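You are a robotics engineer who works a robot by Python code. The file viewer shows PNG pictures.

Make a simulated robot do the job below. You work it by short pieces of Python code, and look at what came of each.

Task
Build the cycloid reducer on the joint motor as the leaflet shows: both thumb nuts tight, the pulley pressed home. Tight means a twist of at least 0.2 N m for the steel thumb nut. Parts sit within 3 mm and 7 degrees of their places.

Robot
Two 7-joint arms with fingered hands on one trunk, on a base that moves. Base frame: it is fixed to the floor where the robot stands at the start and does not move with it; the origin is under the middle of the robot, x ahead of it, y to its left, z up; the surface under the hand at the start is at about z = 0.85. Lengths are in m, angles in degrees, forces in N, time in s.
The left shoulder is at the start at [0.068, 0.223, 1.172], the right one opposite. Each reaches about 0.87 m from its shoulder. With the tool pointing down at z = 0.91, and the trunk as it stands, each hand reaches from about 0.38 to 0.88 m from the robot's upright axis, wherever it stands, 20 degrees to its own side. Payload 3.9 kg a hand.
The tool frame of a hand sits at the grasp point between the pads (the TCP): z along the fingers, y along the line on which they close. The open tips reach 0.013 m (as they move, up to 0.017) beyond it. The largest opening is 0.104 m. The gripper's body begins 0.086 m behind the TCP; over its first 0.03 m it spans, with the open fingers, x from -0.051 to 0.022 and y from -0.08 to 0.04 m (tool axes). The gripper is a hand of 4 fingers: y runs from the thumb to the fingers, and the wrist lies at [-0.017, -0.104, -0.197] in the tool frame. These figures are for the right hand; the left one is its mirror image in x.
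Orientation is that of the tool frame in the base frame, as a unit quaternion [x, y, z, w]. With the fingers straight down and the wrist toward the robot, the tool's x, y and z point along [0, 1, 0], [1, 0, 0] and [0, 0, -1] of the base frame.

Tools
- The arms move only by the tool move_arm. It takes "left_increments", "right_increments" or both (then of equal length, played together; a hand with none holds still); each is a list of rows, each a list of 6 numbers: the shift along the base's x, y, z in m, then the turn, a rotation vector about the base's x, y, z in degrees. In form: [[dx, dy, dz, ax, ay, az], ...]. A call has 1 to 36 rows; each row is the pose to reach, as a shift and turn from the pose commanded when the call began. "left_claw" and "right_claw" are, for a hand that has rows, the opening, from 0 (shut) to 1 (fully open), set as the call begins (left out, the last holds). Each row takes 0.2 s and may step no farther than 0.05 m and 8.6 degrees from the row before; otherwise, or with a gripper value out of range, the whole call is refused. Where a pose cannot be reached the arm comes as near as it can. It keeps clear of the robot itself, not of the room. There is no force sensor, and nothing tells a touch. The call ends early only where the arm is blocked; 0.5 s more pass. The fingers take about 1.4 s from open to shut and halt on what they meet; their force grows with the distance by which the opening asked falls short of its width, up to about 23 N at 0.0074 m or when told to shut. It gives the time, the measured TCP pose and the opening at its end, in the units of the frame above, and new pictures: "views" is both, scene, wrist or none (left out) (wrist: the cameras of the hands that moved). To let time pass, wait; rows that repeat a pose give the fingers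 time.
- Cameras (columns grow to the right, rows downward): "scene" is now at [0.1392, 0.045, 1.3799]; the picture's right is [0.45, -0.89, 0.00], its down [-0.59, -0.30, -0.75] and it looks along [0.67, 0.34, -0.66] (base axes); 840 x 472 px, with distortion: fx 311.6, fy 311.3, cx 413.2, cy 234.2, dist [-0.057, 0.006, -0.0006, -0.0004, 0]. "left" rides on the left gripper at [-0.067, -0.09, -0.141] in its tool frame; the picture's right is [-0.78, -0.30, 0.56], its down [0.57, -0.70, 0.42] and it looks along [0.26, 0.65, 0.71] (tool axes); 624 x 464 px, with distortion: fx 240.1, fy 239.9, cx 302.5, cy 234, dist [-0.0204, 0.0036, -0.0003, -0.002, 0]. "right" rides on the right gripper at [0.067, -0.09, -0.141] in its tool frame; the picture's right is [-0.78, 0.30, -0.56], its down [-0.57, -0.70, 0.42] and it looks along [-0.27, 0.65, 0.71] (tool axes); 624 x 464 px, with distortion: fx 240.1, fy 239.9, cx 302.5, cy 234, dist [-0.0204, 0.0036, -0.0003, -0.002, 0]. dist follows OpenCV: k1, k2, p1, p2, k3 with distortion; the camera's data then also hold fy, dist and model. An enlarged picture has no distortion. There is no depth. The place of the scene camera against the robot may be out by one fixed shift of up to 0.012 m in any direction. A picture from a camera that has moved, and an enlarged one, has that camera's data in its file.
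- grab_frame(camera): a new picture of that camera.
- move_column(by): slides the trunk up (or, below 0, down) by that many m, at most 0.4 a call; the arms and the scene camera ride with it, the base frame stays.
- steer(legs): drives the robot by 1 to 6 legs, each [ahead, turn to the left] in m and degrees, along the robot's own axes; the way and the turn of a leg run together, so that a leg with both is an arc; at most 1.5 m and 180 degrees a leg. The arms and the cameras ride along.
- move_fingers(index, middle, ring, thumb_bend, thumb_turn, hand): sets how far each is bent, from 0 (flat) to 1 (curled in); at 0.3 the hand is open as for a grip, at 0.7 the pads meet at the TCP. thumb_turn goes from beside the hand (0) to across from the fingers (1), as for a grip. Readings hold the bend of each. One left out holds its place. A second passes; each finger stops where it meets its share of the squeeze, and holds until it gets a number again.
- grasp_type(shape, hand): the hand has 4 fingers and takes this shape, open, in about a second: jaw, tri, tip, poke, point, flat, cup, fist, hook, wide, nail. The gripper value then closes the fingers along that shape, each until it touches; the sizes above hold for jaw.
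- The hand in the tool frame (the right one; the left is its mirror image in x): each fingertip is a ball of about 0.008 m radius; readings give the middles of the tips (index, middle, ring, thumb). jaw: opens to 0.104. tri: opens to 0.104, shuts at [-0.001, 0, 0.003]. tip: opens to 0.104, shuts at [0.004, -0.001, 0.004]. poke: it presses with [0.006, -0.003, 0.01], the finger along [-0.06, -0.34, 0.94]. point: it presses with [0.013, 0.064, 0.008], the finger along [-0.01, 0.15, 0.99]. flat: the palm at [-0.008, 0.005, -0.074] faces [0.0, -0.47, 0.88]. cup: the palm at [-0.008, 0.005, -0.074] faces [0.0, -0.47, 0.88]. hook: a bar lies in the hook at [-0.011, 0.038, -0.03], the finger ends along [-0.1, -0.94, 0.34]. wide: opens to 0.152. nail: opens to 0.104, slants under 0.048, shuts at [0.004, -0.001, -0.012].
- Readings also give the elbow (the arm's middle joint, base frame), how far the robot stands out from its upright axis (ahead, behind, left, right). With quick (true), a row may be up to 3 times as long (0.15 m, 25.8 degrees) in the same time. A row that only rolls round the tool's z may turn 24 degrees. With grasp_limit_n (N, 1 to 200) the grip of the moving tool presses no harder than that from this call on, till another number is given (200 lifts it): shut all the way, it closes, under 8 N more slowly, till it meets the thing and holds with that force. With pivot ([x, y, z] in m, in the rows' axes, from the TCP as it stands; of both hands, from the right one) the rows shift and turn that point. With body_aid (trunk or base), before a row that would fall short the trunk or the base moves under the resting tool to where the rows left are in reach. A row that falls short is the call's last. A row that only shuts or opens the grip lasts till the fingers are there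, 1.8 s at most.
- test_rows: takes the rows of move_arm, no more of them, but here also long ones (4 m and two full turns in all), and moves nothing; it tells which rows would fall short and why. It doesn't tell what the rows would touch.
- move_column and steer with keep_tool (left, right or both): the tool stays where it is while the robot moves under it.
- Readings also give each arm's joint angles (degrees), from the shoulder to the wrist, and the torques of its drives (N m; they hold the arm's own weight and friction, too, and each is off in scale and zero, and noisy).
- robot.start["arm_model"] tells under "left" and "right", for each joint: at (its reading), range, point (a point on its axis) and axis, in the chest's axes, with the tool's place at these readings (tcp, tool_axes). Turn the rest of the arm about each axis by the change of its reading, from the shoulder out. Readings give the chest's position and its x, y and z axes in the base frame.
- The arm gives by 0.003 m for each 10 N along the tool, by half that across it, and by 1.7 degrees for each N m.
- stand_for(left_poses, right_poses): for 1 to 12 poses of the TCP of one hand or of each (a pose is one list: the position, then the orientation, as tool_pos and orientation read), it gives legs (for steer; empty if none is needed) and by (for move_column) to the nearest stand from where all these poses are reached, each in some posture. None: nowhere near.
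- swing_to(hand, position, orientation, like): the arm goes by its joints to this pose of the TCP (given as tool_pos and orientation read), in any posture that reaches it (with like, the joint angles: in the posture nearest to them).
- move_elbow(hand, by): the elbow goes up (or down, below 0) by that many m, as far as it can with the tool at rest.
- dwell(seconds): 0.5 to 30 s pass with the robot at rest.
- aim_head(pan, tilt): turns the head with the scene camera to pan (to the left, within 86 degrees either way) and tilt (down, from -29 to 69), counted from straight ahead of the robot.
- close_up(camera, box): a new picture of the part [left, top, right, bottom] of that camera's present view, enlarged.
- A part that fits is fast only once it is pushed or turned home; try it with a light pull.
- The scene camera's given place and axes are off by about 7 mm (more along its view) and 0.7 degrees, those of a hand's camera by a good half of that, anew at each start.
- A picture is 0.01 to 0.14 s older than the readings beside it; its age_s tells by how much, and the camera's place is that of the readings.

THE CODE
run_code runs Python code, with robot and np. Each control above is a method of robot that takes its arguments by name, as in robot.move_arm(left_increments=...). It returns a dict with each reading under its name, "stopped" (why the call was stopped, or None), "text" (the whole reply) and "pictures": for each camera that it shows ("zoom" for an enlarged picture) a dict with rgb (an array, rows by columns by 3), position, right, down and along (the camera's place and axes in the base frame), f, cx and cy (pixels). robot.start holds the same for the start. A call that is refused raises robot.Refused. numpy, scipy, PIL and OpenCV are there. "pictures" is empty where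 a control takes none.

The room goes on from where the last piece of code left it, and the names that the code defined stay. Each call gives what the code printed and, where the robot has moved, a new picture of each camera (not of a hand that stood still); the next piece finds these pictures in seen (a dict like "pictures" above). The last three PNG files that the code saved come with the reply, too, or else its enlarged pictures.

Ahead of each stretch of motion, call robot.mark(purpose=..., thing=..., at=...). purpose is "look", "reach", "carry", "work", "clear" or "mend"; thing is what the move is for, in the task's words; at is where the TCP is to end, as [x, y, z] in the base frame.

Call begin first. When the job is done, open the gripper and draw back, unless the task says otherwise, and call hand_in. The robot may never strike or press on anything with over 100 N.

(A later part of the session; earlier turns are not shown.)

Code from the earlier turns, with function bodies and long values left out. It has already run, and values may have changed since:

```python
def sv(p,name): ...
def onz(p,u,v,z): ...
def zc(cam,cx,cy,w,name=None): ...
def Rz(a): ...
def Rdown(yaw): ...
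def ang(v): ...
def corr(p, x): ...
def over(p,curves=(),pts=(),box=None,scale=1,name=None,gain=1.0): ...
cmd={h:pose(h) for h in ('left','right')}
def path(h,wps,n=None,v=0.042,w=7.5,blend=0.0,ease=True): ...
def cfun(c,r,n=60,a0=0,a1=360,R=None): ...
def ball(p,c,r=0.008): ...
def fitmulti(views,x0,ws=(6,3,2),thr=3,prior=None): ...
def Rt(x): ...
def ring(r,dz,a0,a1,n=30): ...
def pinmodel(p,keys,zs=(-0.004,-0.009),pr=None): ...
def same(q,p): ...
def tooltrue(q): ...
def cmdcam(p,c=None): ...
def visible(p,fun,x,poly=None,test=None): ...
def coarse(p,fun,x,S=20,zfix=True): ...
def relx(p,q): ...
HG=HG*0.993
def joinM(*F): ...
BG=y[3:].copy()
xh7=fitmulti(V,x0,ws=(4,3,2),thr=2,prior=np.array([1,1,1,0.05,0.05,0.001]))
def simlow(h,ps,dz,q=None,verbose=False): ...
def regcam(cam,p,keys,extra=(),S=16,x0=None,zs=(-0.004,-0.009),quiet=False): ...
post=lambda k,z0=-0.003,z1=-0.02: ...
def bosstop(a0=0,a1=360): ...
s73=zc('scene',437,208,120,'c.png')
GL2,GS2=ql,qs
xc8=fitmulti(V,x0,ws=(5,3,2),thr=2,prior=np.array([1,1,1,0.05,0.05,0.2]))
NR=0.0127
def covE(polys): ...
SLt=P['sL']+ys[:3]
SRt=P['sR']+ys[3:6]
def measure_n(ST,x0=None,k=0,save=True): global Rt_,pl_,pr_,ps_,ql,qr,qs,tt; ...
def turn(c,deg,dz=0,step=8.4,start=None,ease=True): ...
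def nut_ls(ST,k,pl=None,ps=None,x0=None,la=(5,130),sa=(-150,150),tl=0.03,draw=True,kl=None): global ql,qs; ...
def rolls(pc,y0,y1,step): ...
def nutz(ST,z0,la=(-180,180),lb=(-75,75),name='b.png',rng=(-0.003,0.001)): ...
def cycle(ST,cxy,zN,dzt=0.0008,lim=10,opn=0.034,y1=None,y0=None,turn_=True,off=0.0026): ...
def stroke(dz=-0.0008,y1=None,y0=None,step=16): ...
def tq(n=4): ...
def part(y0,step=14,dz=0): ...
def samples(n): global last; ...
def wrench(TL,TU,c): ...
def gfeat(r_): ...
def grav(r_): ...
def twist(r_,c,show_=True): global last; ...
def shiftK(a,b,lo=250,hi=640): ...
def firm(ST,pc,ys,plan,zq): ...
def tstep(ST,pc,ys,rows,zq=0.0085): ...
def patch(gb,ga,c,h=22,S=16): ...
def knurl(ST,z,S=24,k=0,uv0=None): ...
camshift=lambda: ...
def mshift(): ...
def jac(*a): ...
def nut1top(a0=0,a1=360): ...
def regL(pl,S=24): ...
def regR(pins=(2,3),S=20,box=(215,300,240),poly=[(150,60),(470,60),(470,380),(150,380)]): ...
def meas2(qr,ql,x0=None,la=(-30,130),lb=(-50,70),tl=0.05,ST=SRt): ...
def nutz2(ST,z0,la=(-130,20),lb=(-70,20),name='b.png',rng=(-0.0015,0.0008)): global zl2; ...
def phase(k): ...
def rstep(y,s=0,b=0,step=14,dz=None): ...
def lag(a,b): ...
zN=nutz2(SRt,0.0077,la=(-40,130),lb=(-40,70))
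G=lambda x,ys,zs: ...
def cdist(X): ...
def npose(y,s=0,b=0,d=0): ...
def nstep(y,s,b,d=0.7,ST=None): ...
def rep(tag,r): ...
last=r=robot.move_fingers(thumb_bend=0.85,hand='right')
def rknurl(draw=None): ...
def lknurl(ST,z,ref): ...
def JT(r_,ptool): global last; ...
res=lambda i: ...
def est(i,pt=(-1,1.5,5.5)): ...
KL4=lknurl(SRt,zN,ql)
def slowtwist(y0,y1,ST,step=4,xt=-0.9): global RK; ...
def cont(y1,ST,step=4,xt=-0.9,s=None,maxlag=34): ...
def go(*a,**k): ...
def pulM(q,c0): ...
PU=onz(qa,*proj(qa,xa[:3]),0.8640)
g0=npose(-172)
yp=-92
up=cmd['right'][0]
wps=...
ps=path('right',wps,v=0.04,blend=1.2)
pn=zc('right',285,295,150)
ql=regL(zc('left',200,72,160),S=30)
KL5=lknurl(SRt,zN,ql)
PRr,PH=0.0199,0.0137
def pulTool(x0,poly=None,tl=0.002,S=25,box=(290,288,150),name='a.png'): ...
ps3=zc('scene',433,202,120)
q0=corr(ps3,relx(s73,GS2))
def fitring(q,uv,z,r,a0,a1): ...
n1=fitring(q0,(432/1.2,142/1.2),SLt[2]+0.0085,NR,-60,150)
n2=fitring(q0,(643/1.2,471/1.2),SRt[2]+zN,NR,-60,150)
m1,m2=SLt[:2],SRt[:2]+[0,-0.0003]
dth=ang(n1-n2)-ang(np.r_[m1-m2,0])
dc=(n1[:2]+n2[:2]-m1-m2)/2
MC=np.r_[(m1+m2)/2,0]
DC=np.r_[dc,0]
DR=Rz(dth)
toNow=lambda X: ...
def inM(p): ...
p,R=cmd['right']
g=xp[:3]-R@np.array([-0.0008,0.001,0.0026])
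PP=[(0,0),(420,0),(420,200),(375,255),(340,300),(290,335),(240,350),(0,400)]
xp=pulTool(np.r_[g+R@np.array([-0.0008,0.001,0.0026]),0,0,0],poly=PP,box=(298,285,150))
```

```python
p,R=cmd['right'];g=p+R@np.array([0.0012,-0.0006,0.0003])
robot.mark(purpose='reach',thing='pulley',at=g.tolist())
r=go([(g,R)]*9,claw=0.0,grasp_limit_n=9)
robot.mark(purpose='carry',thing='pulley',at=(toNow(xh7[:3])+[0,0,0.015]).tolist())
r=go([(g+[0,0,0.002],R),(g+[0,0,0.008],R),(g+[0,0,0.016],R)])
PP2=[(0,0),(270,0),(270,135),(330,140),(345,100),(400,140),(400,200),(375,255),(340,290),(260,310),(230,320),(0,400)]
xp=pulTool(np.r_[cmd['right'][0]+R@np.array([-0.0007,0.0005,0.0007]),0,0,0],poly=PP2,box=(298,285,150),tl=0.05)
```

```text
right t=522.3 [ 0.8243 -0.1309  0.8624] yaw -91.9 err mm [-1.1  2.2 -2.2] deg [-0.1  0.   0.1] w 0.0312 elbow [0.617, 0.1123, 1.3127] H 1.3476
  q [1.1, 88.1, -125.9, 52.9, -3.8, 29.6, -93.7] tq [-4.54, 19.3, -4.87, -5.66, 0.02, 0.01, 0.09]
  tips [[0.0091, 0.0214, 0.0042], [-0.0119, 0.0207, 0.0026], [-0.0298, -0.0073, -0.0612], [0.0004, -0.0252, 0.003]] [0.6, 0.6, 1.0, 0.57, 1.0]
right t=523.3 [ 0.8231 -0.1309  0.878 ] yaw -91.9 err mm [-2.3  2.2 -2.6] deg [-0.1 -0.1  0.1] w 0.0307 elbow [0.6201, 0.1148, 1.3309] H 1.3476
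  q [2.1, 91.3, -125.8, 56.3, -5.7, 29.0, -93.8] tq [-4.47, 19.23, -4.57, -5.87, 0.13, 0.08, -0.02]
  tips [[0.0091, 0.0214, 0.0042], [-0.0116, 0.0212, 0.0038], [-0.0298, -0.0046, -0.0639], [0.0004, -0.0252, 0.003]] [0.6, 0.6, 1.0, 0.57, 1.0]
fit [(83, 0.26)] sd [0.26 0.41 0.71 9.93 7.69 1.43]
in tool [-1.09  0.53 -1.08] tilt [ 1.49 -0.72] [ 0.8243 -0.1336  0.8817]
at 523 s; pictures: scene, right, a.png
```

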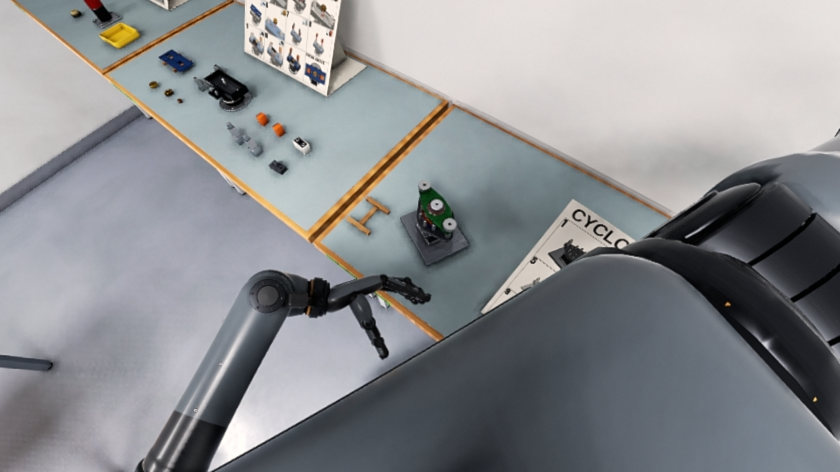

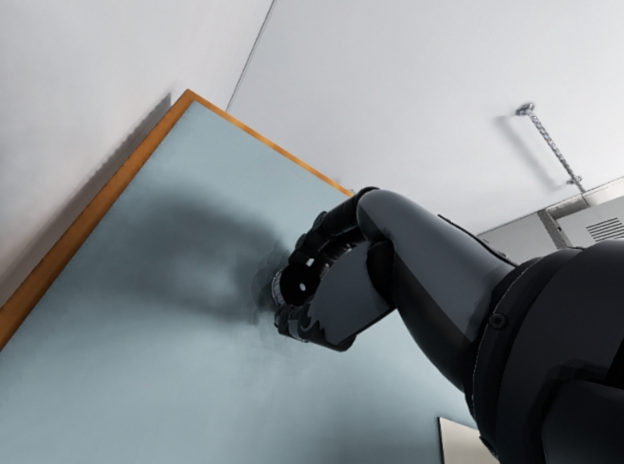

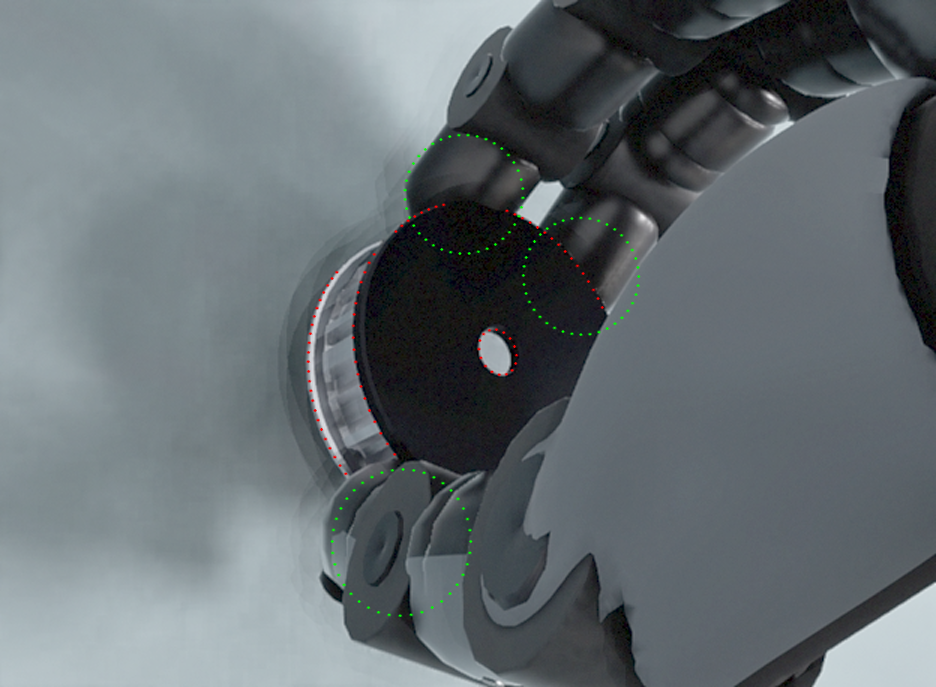

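```python
BT=toNow(xh7[:3]);print(BT)
pdt=np.array([-0.0008,0.0003,-0.0006])
hovP=BT+[0.0017,-0.0018,0.010+PH+0.0028]-Rdown(-40)@pdt
wps=[((0.80,-0.09,0.985),Rdown(-92)),((0.72,0.28,1.04),Rdown(-85)),((0.60,0.45,1.05),Rdown(-60)),(hovP+[0.012,0.0,0.03],Rdown(-41)),(hovP,Rdown(-40))]
ps=path('right',wps,v=0.036,blend=1.2);print(len(ps),simlow('right',ps,0))
robot.mark(purpose='carry',thing='pulley',at=hovP.tolist())
r=go(ps)
pl_=zc('left',200,72,160);pr_=zc('right',270,300,260);ps4=zc('scene',433,202,120)
over(pr_,name='a.png',gain=1.5,scale=1.5);over(pl_,name='b.png',gain=1.5,scale=1.5);over(ps4,name='c.png',gain=1.3,scale=1.2);
```

```text
[0.4354 0.503  0.974 ]
29 (array([  52.,   63.,  -69.,  107., -111.,  113.,   -8.]), np.float64(0.057), True)
right t=529.6 [0.4365 0.5027 0.9976] yaw -39.9 err mm [-0.8  0.7 -2.3] deg [ 0.2 -0.1  0.1] w 0.0302 elbow [0.5902, 0.3584, 1.3308] H 1.3435
  q [66.6, 65.0, -85.6, 106.4, -102.8, 104.3, -5.1] tq [11.96, 6.42, 7.48, -0.21, 0.59, 0.75, 0.05]
  tips [[0.0091, 0.0214, 0.0042], [-0.0116, 0.0212, 0.0038], [-0.0297, -0.0042, -0.0642], [0.0004, -0.0252, 0.003]] [0.6, 0.6, 1.0, 0.57, 1.0]
at 530 s; pictures: scene, right, a.png, b.png, c.png
```

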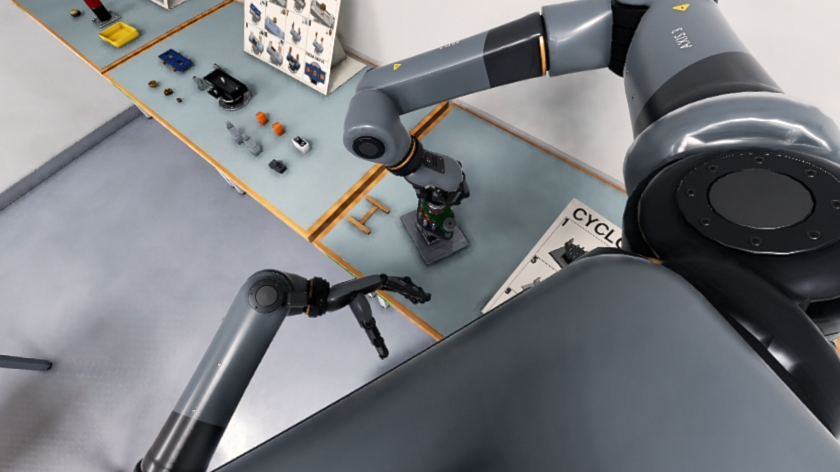

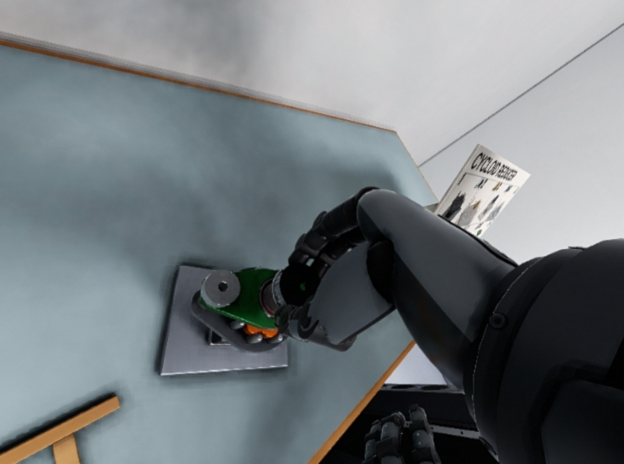

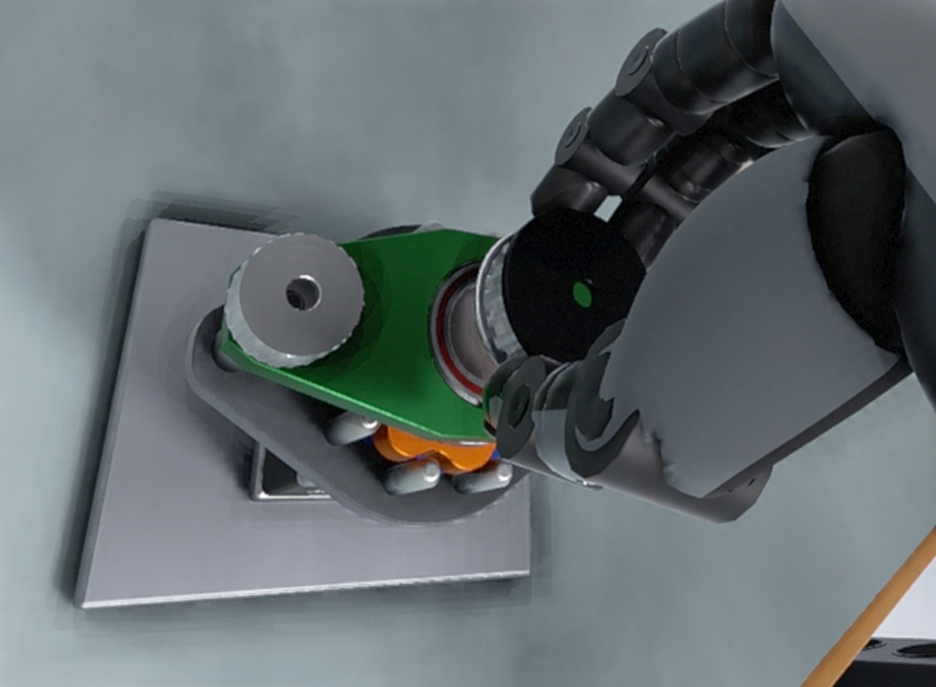

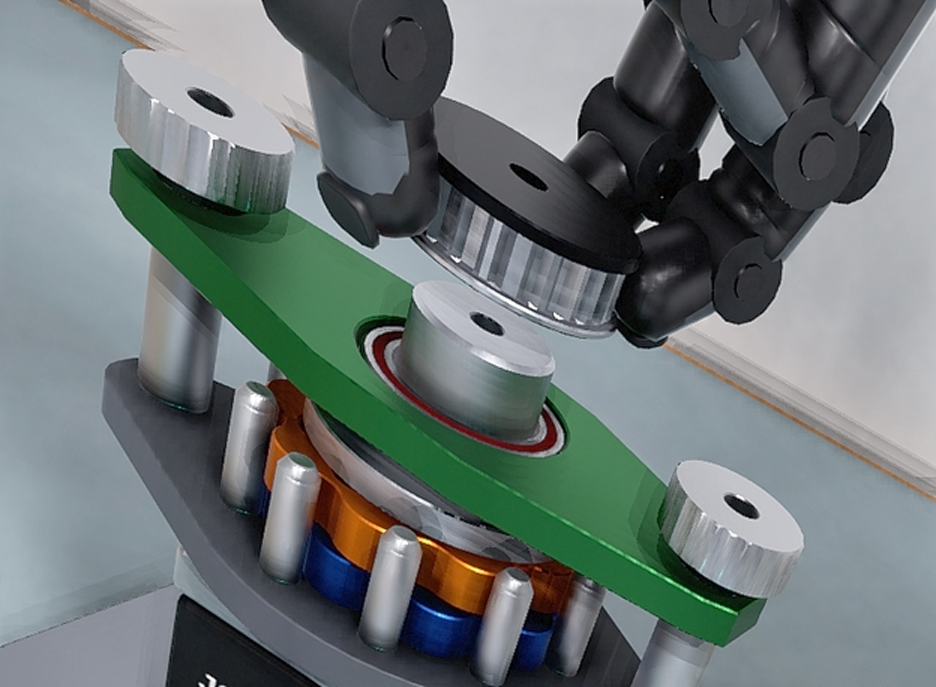

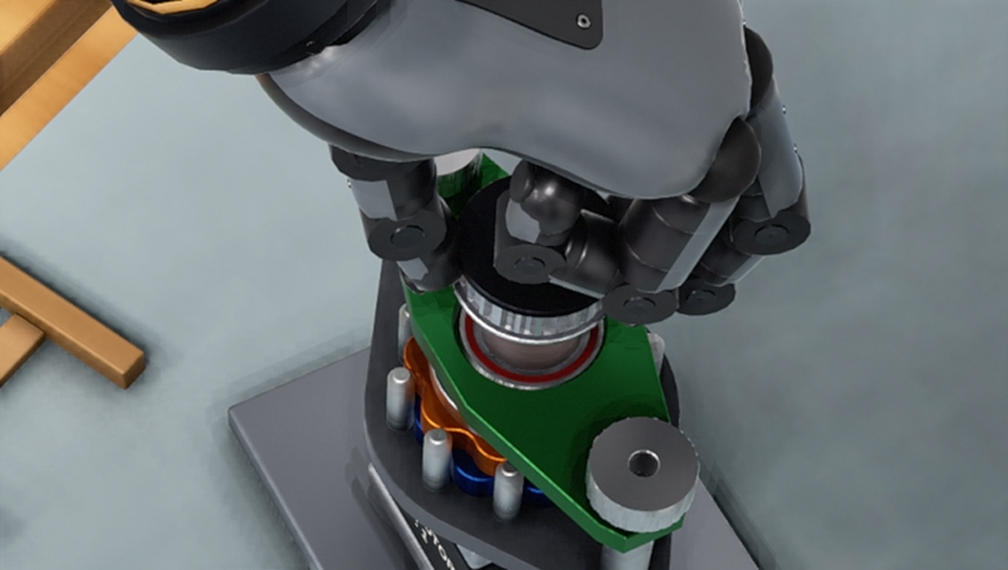

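```python
import inspect
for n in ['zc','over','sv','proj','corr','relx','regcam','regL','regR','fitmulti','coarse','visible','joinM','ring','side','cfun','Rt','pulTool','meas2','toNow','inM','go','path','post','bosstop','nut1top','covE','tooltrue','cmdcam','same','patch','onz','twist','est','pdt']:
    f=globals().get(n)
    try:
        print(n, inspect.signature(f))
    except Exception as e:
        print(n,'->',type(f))
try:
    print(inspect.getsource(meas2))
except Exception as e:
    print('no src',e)
print(cmd['right'], hovP, BT)
sv(pl_,'a.png') if False else None
from PIL import Image
Image.fromarray(pl_['rgb']).save('a.png');Image.fromarray(pr_['rgb']).save('b.png');Image.fromarray(ps4['rgb']).save('c.png')
```

```text
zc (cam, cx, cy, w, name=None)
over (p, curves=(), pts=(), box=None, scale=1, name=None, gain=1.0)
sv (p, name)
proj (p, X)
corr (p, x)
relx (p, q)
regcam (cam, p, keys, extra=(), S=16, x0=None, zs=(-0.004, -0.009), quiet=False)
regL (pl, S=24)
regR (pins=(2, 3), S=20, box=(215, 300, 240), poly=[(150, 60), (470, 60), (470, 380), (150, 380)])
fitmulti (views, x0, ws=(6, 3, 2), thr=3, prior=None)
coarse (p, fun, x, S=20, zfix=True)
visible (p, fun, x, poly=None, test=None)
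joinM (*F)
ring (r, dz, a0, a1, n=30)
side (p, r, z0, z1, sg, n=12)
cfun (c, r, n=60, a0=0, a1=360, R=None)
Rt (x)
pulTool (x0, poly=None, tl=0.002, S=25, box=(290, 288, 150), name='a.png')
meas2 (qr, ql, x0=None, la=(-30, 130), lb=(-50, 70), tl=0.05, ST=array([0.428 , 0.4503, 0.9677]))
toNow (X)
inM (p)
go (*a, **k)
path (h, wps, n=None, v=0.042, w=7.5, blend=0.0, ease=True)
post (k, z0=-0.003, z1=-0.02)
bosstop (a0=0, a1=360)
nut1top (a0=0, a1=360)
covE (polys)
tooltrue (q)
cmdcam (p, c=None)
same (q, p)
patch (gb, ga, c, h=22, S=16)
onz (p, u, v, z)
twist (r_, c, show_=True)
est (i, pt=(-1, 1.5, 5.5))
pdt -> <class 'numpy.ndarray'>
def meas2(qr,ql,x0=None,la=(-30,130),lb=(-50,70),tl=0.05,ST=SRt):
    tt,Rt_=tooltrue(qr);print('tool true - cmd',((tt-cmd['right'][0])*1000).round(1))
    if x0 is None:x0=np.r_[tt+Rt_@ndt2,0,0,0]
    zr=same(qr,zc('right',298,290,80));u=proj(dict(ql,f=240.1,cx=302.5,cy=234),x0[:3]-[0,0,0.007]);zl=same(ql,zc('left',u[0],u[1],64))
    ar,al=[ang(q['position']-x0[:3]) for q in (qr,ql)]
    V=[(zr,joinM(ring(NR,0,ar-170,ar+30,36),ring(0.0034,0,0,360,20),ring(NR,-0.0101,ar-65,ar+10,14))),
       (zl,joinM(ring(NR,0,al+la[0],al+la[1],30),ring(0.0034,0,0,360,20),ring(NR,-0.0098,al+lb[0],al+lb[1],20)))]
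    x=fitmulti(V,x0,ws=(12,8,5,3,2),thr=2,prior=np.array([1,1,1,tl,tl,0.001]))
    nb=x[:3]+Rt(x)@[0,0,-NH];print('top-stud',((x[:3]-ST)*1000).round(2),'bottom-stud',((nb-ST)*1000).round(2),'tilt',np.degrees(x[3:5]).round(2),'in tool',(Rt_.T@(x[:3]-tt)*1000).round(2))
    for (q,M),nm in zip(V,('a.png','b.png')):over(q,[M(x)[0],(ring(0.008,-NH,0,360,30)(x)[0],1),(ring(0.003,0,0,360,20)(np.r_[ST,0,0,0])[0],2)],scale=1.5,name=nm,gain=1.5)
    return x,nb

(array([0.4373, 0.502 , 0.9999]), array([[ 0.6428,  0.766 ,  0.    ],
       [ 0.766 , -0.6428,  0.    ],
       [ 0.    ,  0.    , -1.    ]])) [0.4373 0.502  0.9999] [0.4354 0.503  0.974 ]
at 530 s; pictures: a.png, b.png, c.png
```

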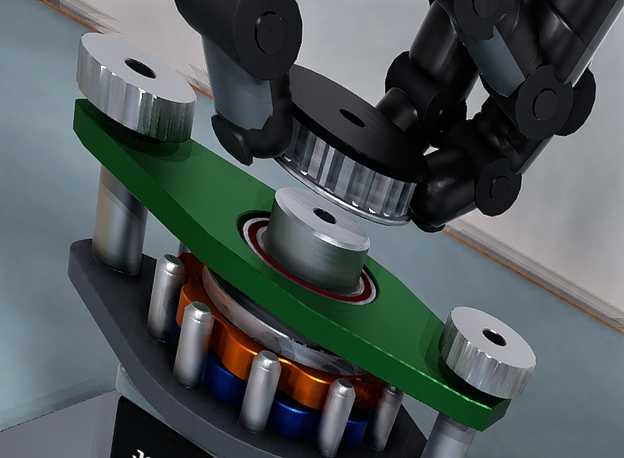

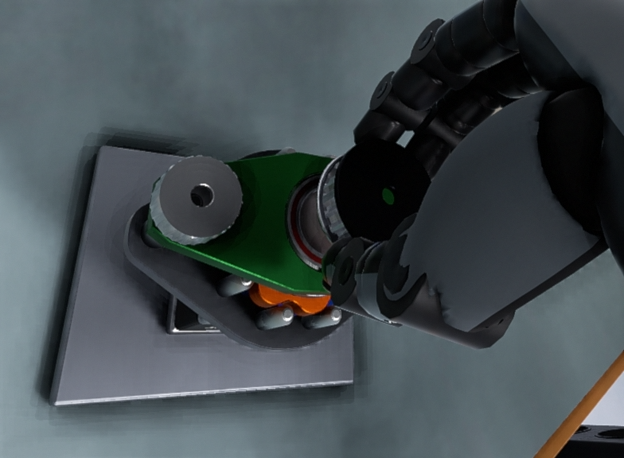

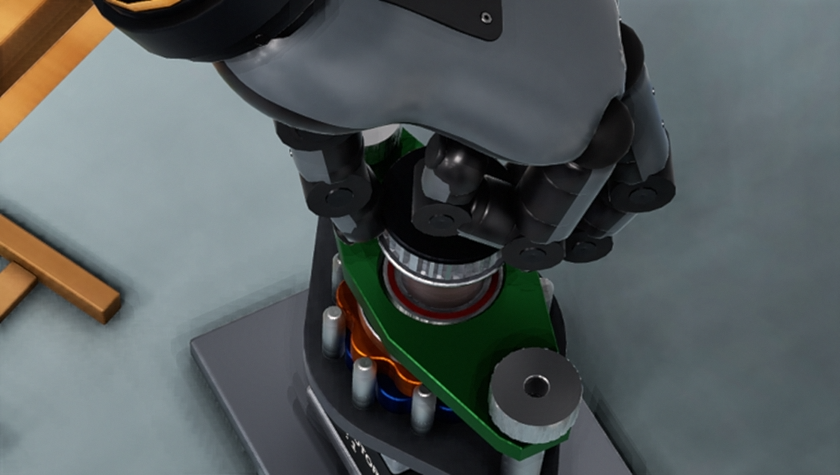

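```python
pl=pl_
plM=inM(pl)
print(relx(pl,ql)*1000)
q=regcam('left',pl,[1,2,3,4],[post(0,-0.012,-0.022),bosstop()],S=20,x0=relx(pl,ql))
qlP=regcam('left',pl,[1,2,3,4],[post(0,-0.012,-0.022),post(1,-0.014,-0.020),bosstop()],S=2,x0=relx(pl,q))
over(qlP,[qlP['regX']],scale=1.5,name='a.png',gain=1.3)
prM=inM(pr_)
qrP=regcam('right',prM,[1,2,3],[nut1top(),covE([[(130,130),(300,130),(300,310),(130,310)]])],S=25,zs=(-0.003,-0.007))
over(qrP,[qrP['regX'],(bosstop()(qrP)[0],1)],scale=1.5,name='b.png',gain=1.5)
```

```text
[  6.0199  -0.2181  11.8686  11.4863 -21.2861 -24.158 ]
left shift [-1.  1.] dx [ 11.   -0.7   8.8  20.1 -25.8 -27.8] n 177 med 0.21
left shift [0. 0.] dx [ 11.4  -0.4   8.7  20.6 -26.5 -27.8] n 205 med 0.22
right shift [ 3. -2.] dx [-0.9  2.5  1.   6.1 -1.8 -0. ] n 205 med 0.5
at 530 s; pictures: a.png, b.png
```

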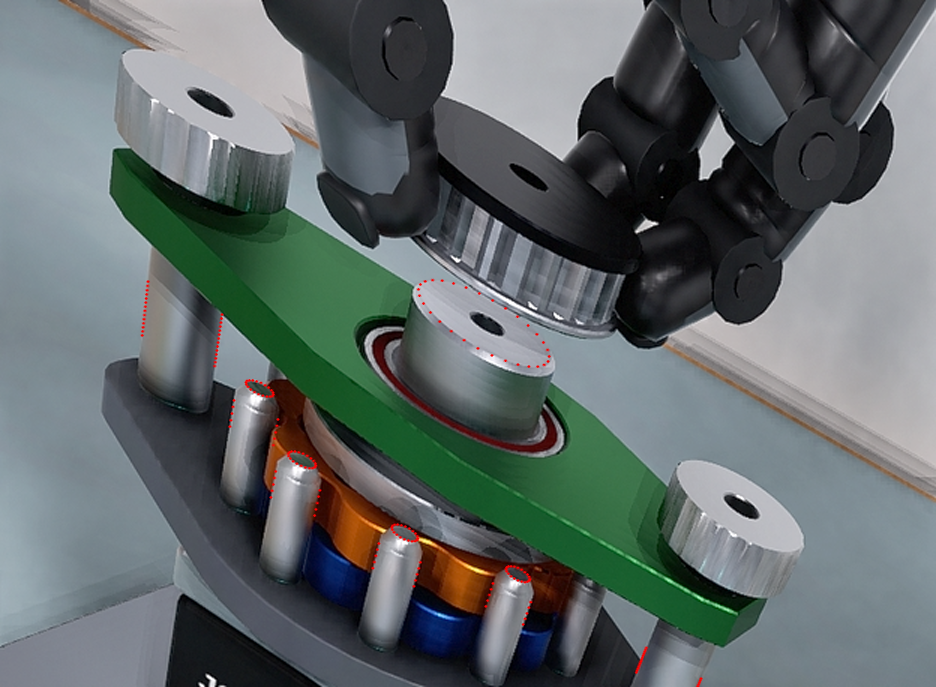

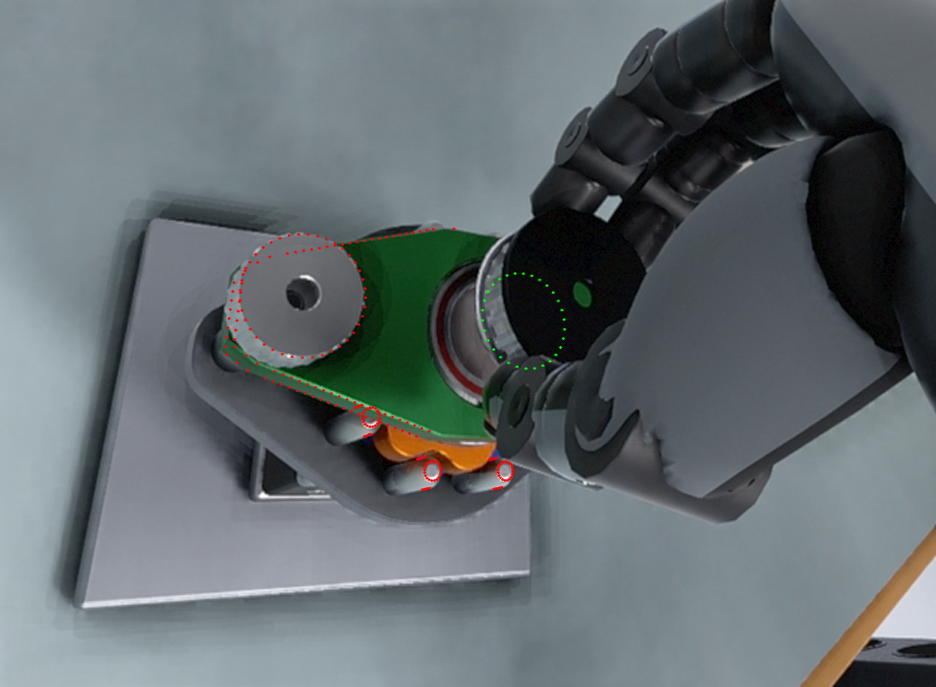

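```python
print(SLt,SRt,NR,HG,BG,xc8,xh7)
over(qrP,[qrP['regX'],(bosstop()(qrP)[0],1)],box=(130,130,400,350),scale=4,name='b.png',gain=1.5)
sM=inM(ps4); q0=corr(sM,relx(s73,GS2))
over(q0,[pinmodel(q0,[2,3,4,5],(-0.004,-0.009))[0],(bosstop()(q0)[0],1),ring(NR,0,0,360,40)(np.r_[SRt+[0,0,0.00847],0,0,0])[0]],box=(280,150,620,470),scale=3,name='c.png',gain=1.5)
```

```text
[0.4493 0.5535 0.9674] [0.428  0.4503 0.9677] 0.0127 [ 0.0113  0.0123 -0.0243  0.025  -0.0292  0.014  -0.0226] [ 0.0145  0.0164 -0.0008 -0.0091 -0.0005  0.0125] [ 0.439   0.5019  0.9621  0.0036 -0.006   1.3695] [ 0.4387  0.5018  0.974   0.0032 -0.0117  2.7447]
at 530 s; pictures: b.png, c.png
```

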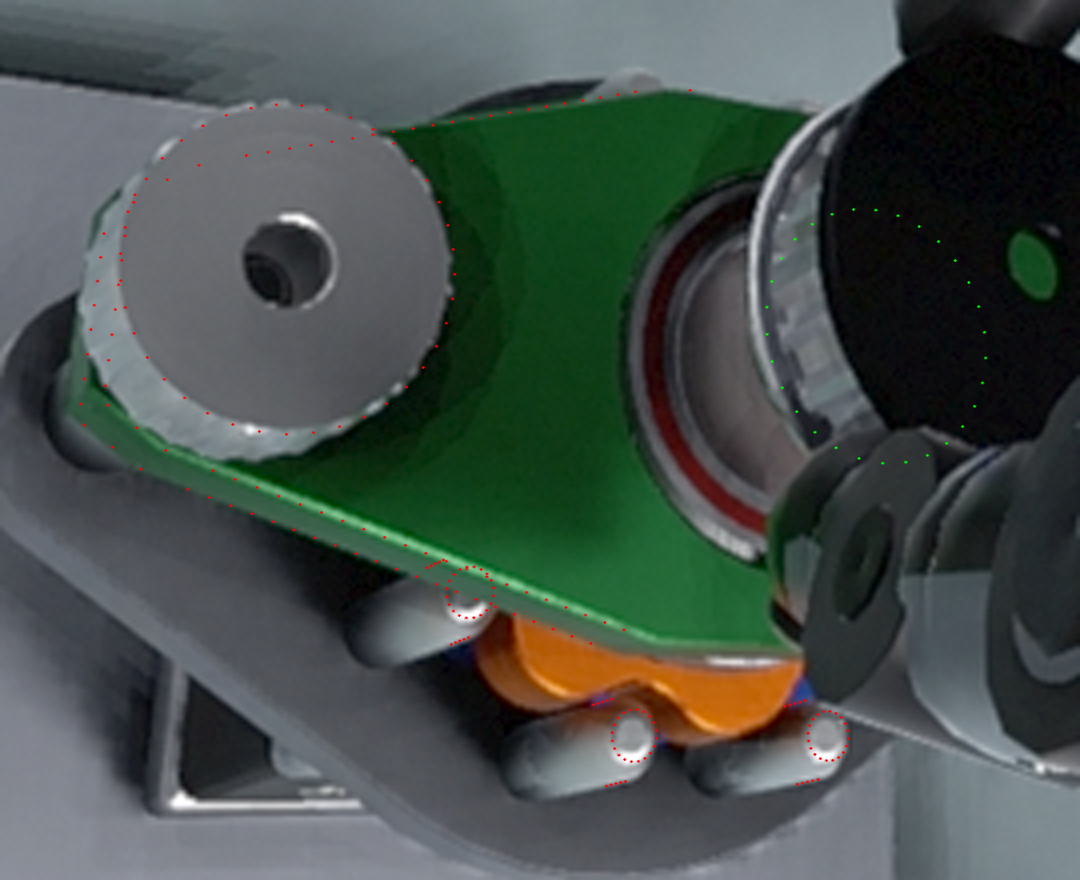

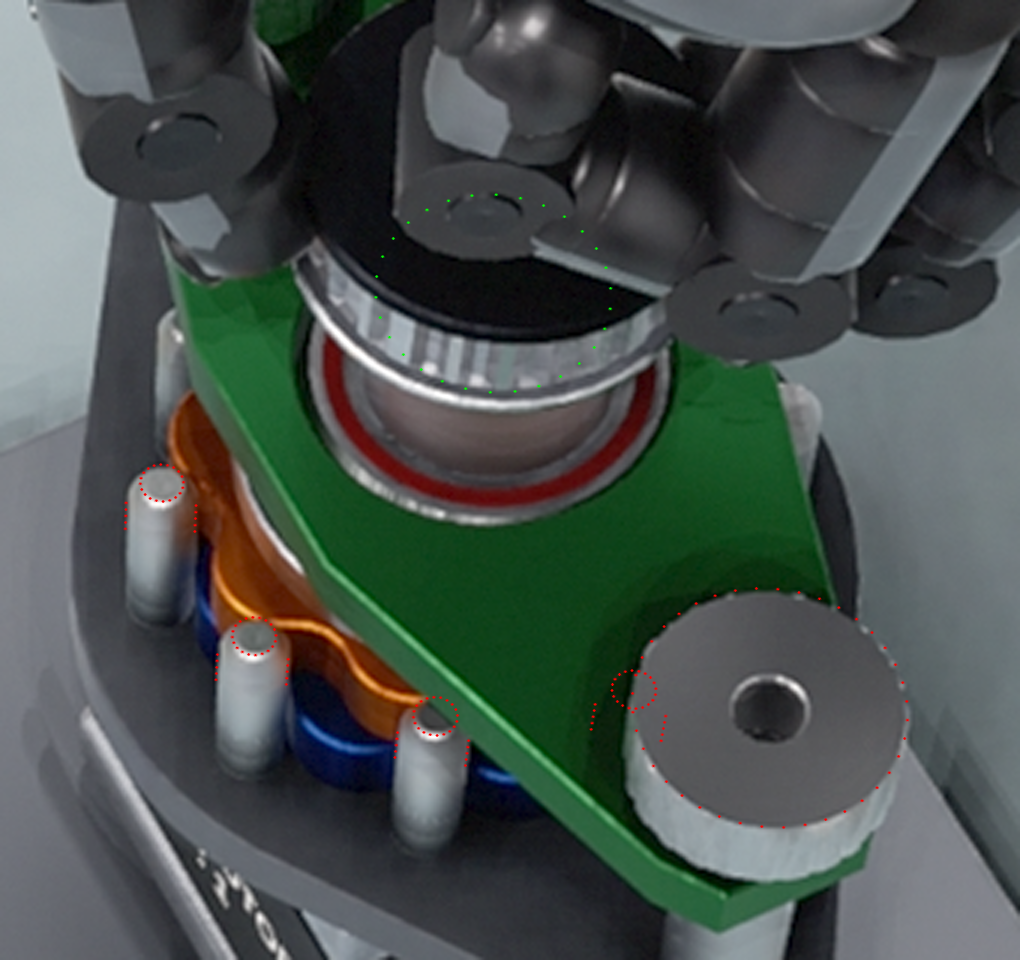

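```python
nut2top=lambda a0=0,a1=360:(lambda q:ring(NR,0,a0,a1,40)(np.r_[SRt+[0,0,0.0082],0,0,0]))
def coverhole(a0,a1): return lambda q:cfun(xc8[:3]+[0,0,-0.0002],0.0189,30,ang(q['position']-xc8[:3])+a0,ang(q['position']-xc8[:3])+a1)
qsP=regcam('scene',sM,[2,3,4],[nut2top(),covE([[(335,240),(420,240),(540,440),(500,450),(335,350)],[(520,280),(570,280),(570,345),(520,345)]])],S=4,x0=relx(s73,GS2))
qrP=regcam('right',prM,[2,3],[nut1top(),covE([[(235,140),(300,140),(300,170),(235,170)],[(150,228),(290,270),(290,300),(150,250)]])],S=25,zs=(-0.003,-0.007))
tt,Rtt=tooltrue(qrP)
x0=np.r_[tt+Rtt@np.array([-0.8,0.3,-0.9])/1000,0,0,0];print(x0[:3]-xh7[:3])
al,ar,as_=[ang(q['position']-x0[:3]) for q in (qlP,qrP,qsP)];print(al,ar,as_)
def pulM(a,top,hole,lowtop,bot):
    L=[ring(PRr,0,a+t0,a+t1,max(6,int((t1-t0)/5))) for t0,t1 in top]
    if hole:L.append(ring(0.0029,0,0,360,20))
    if lowtop:L.append(ring(PRr,-0.0018,a+lowtop[0],a+lowtop[1],24))
    if bot:L.append(ring(PRr+0.0001,bot[2],a+bot[0],a+bot[1],30))
    return joinM(*L)
ML=pulM(al,[(130,230)],True,(-35,70),(-45,65,-0.0135))
MR=pulM(ar,[(-120,-70)],True,(-60,20),(-65,15,-0.0126))
MS=pulM(as_,[],False,(-60,45),(-60,55,-0.0132))
for q,M,nm,bx in ((qlP,ML,'a.png',(230,40,470,260)),(qrP,MR,'b.png',(290,120,450,280)),(qsP,MS,'c.png',(350,130,540,320))):
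    over(q,[M(x0)[0]],box=bx,scale=4,name=nm,gain=1.8)
```

```text
scene shift [1. 0.] dx [-0.5 -0.6  0.1 -1.1  1.2 -7.5] n 214 med 0.62
right shift [ 3. -2.] dx [-1.1  2.7  0.9  7.4 -0.6 -0.5] n 160 med 0.32
[-0.0003 -0.001   0.0231]
-167.4704949324713 105.00546179052927 -136.3308095169742
at 530 s; pictures: a.png, b.png, c.png
```

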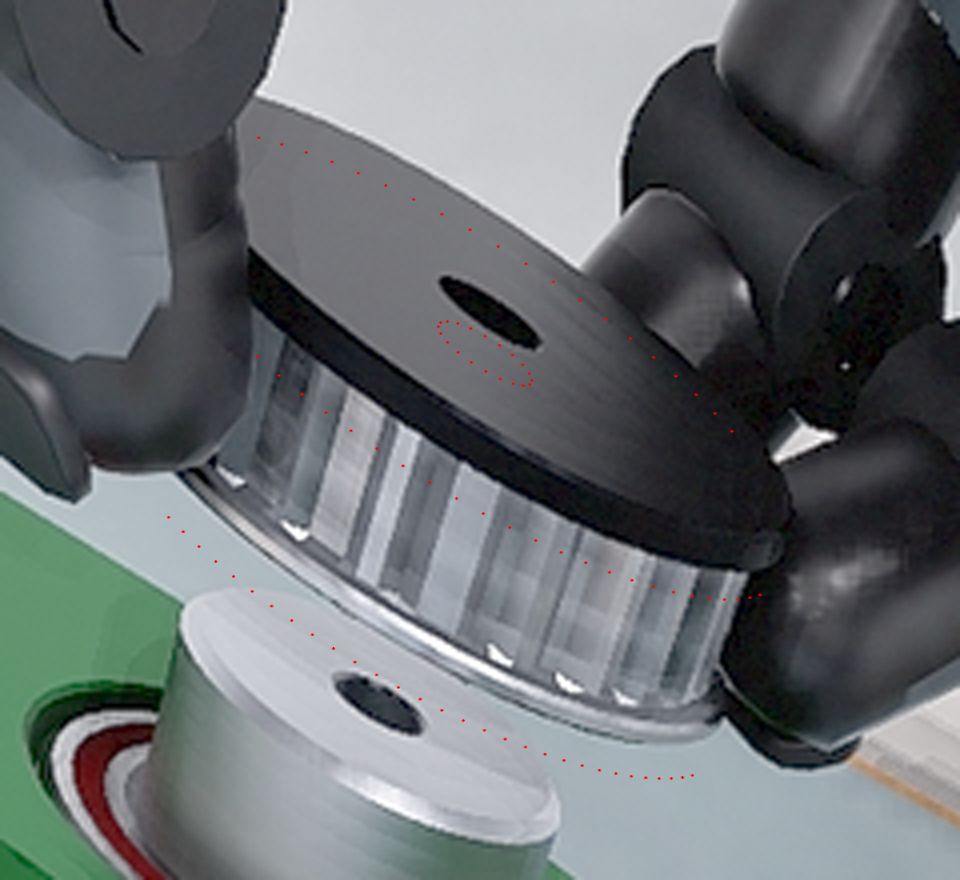

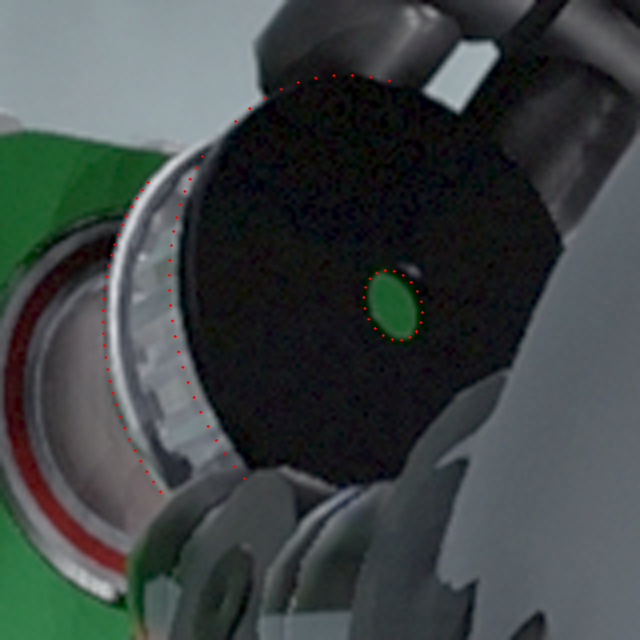

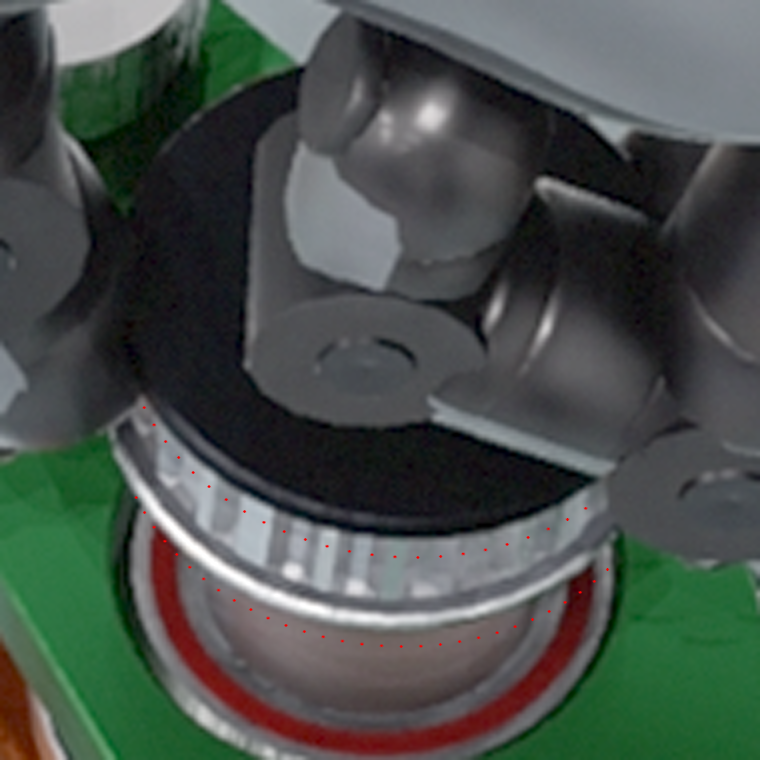

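```python
x1=x0.copy();d=qrP['position']-x0[:3];x1[:3]+=d/d[2]*0.0022
zl=same(qlP,zc('left',213,53,64)) 
V=[(qlP,ML),(qrP,MR),(qsP,MS)]
for nm,VV in (('L+R',V[:2]),('L+R+S',V),('L+S',[V[0],V[2]]),('L',V[:1])):
    x=fitmulti(VV,x1,ws=(6,4,3,2),thr=2,prior=np.array([1,1,1,0.05,0.05,0.001]))
    pb=x[:3]+Rt(x)@[0,0,-PH];print(nm,'top',((x[:3]-xh7[:3])*1000).round(2),'bot',((pb-xh7[:3])*1000).round(2),'tilt',np.degrees(x[3:5]).round(2))
    if nm=='L+R+S':xP=x
for q,M,nm,bx in ((qlP,ML,'a.png',(230,40,470,260)),(qrP,MR,'b.png',(290,120,450,280)),(qsP,MS,'c.png',(350,130,540,320))):
    over(q,[M(xP)[0],(bosstop()(q)[0],1)],box=bx,scale=4,name=nm,gain=1.8)
```

```text
fit [(94, 0.4), (84, 0.33)] sd [0.14 0.08 0.06 5.8  3.23 1.43]
L+R top [-0.43 -0.33 25.07] bot [-0.72  0.09 11.38] tilt [1.74 1.22]
fit [(94, 0.37), (84, 0.36), (54, 0.08)] sd [0.07 0.05 0.05 4.6  2.92 1.43]
L+R+S top [-0.43 -0.33 25.06] bot [-0.73  0.07 11.37] tilt [1.69 1.22]
fit [(94, 0.45), (54, 0.13)] sd [0.08 0.08 0.07 5.85 3.15 1.43]
L+S top [-0.41 -0.41 25.08] bot [-0.7  -0.04 11.39] tilt [1.55 1.2 ]
fit [(94, 0.64)] sd [2.48 0.51 0.82 7.82 6.62 1.43]
L top [34.68  6.02 13.98] bot [34.96  6.7   0.3 ] tilt [ 2.83 -1.19]
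at 530 s; pictures: a.png, b.png, c.png
```

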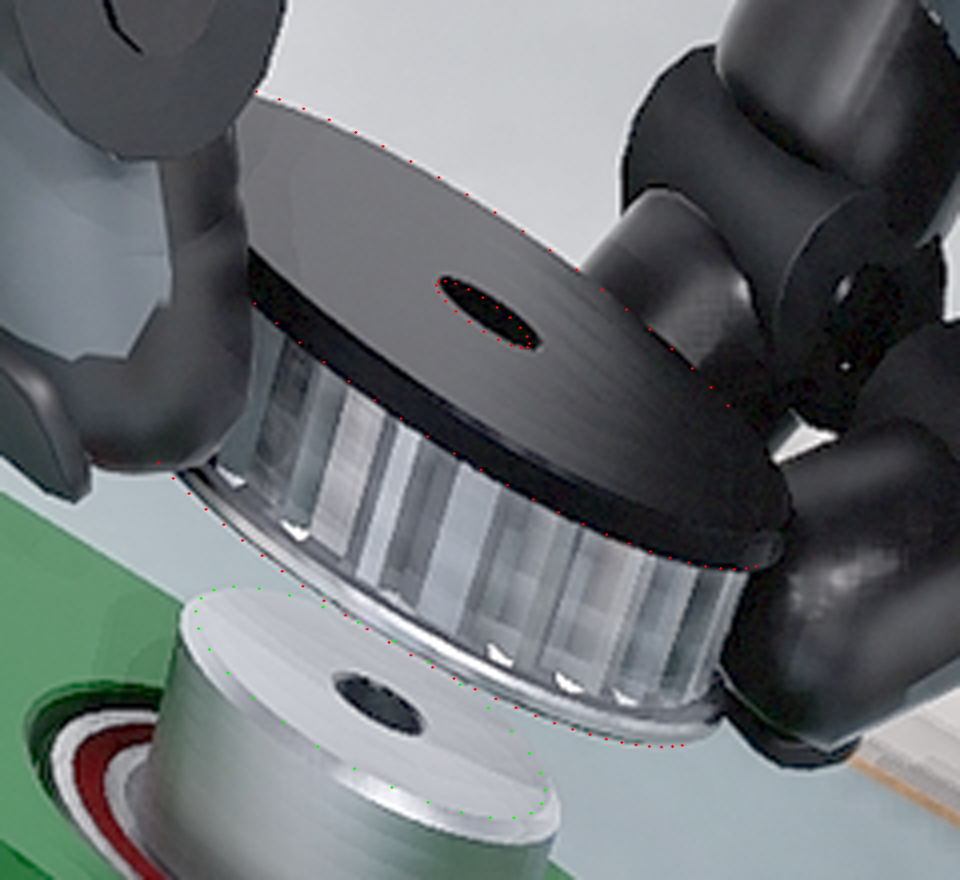

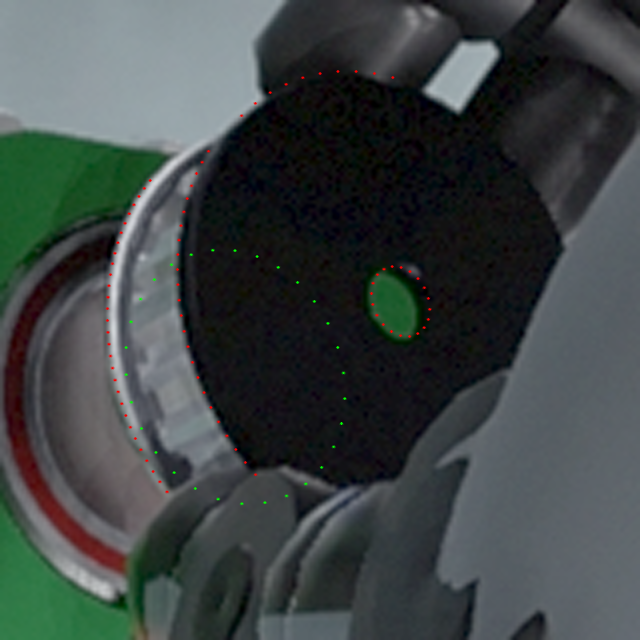

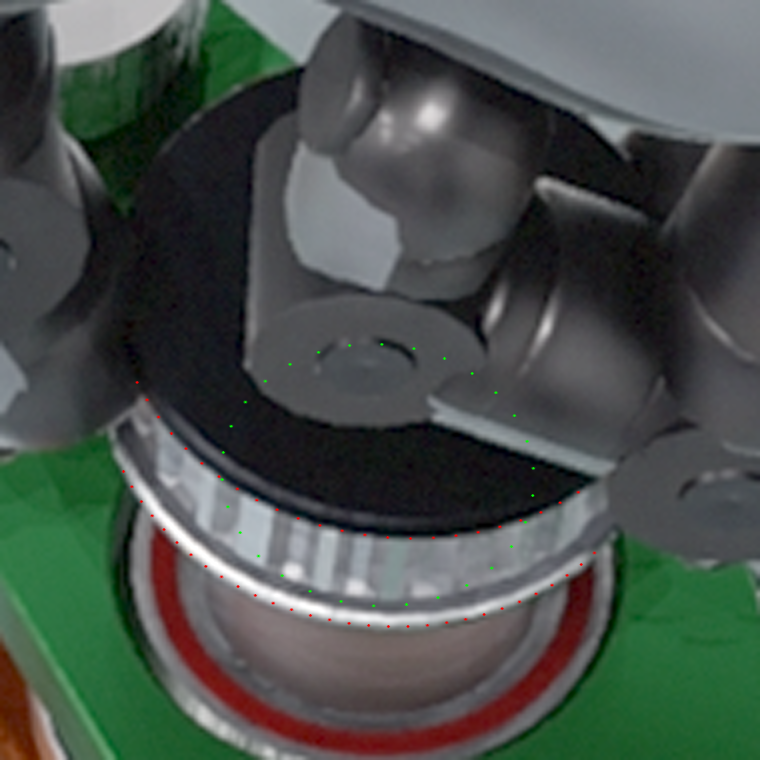

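```python
def rg(ir,iz,a0,a1,n):
    # x[6]=R top, x[7]=hole r, x[8]=flange dz, x[9]=R bottom, x[10]=bottom dz
    return lambda x:cfun(x[:3]+Rt(x)@[0,0,(x[iz] if iz else -0.0002)],x[ir],n,a0,a1,Rt(x))
def pulM2(a,top,hole,lowtop,bot):
    L=[rg(6,0,a+t0,a+t1,max(6,int(abs(t1-t0)/4))) for t0,t1 in top]
    if hole:L.append(rg(7,0,a+hole[0],a+hole[1],20))
    if lowtop:L.append(rg(6,8,a+lowtop[0],a+lowtop[1],24))
    if bot:L.append(rg(9,10,a+bot[0],a+bot[1],30))
    return joinM(*L)
zl=same(qlP,zc('left',210,57,64));zr=same(qrP,zc('right',298,290,80));zs=same(qsP,zc('scene',436,201,50))
ML2=pulM2(al,[(135,215)],(0,360),(-35,60),(-45,65))
MR2=pulM2(ar,[(-125,-70),(-185,-160)],(-80,80),(-60,20),(-65,15))
MS2=pulM2(as_,[(-150,-115)],None,(-60,40),(-65,55))
y0=np.r_[xP,0.0197,0.0028,-0.0018,0.0198,-0.013]
V=[(zl,ML2),(zr,MR2),(zs,MS2)]
y=fitmulti(V,y0,ws=(8,5,3,2),thr=1.5,prior=np.array([1,1,1,0.05,0.05,0.001,0.001,0.001,0.001,0.001,0.002]))
pb=y[:3]+Rt(y)@[0,0,-PH];print('top',((y[:3]-xh7[:3])*1000).round(2),'bot',((pb-xh7[:3])*1000).round(2),'tilt',np.degrees(y[3:5]).round(2),(y[6:]*1000).round(2))
for (q,M),nm in zip(V,('a.png','b.png','c.png')):over(q,[M(y)[0],(bosstop()(q)[0],1)],scale=1.5,name=nm,gain=1.8)
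```

```text
fit [(89, 0.59), (92, 0.76), (62, 0.24)] sd [0.03 0.03 0.04 2.58 2.55 1.43 0.03 0.06 0.09 0.05 0.09]
top [-0.51 -0.5  25.53] bot [-0.91 -0.3  11.83] tilt [0.85 1.66] [ 19.69   3.31  -2.69  19.61 -13.88]
at 530 s; pictures: a.png, b.png, c.png
```

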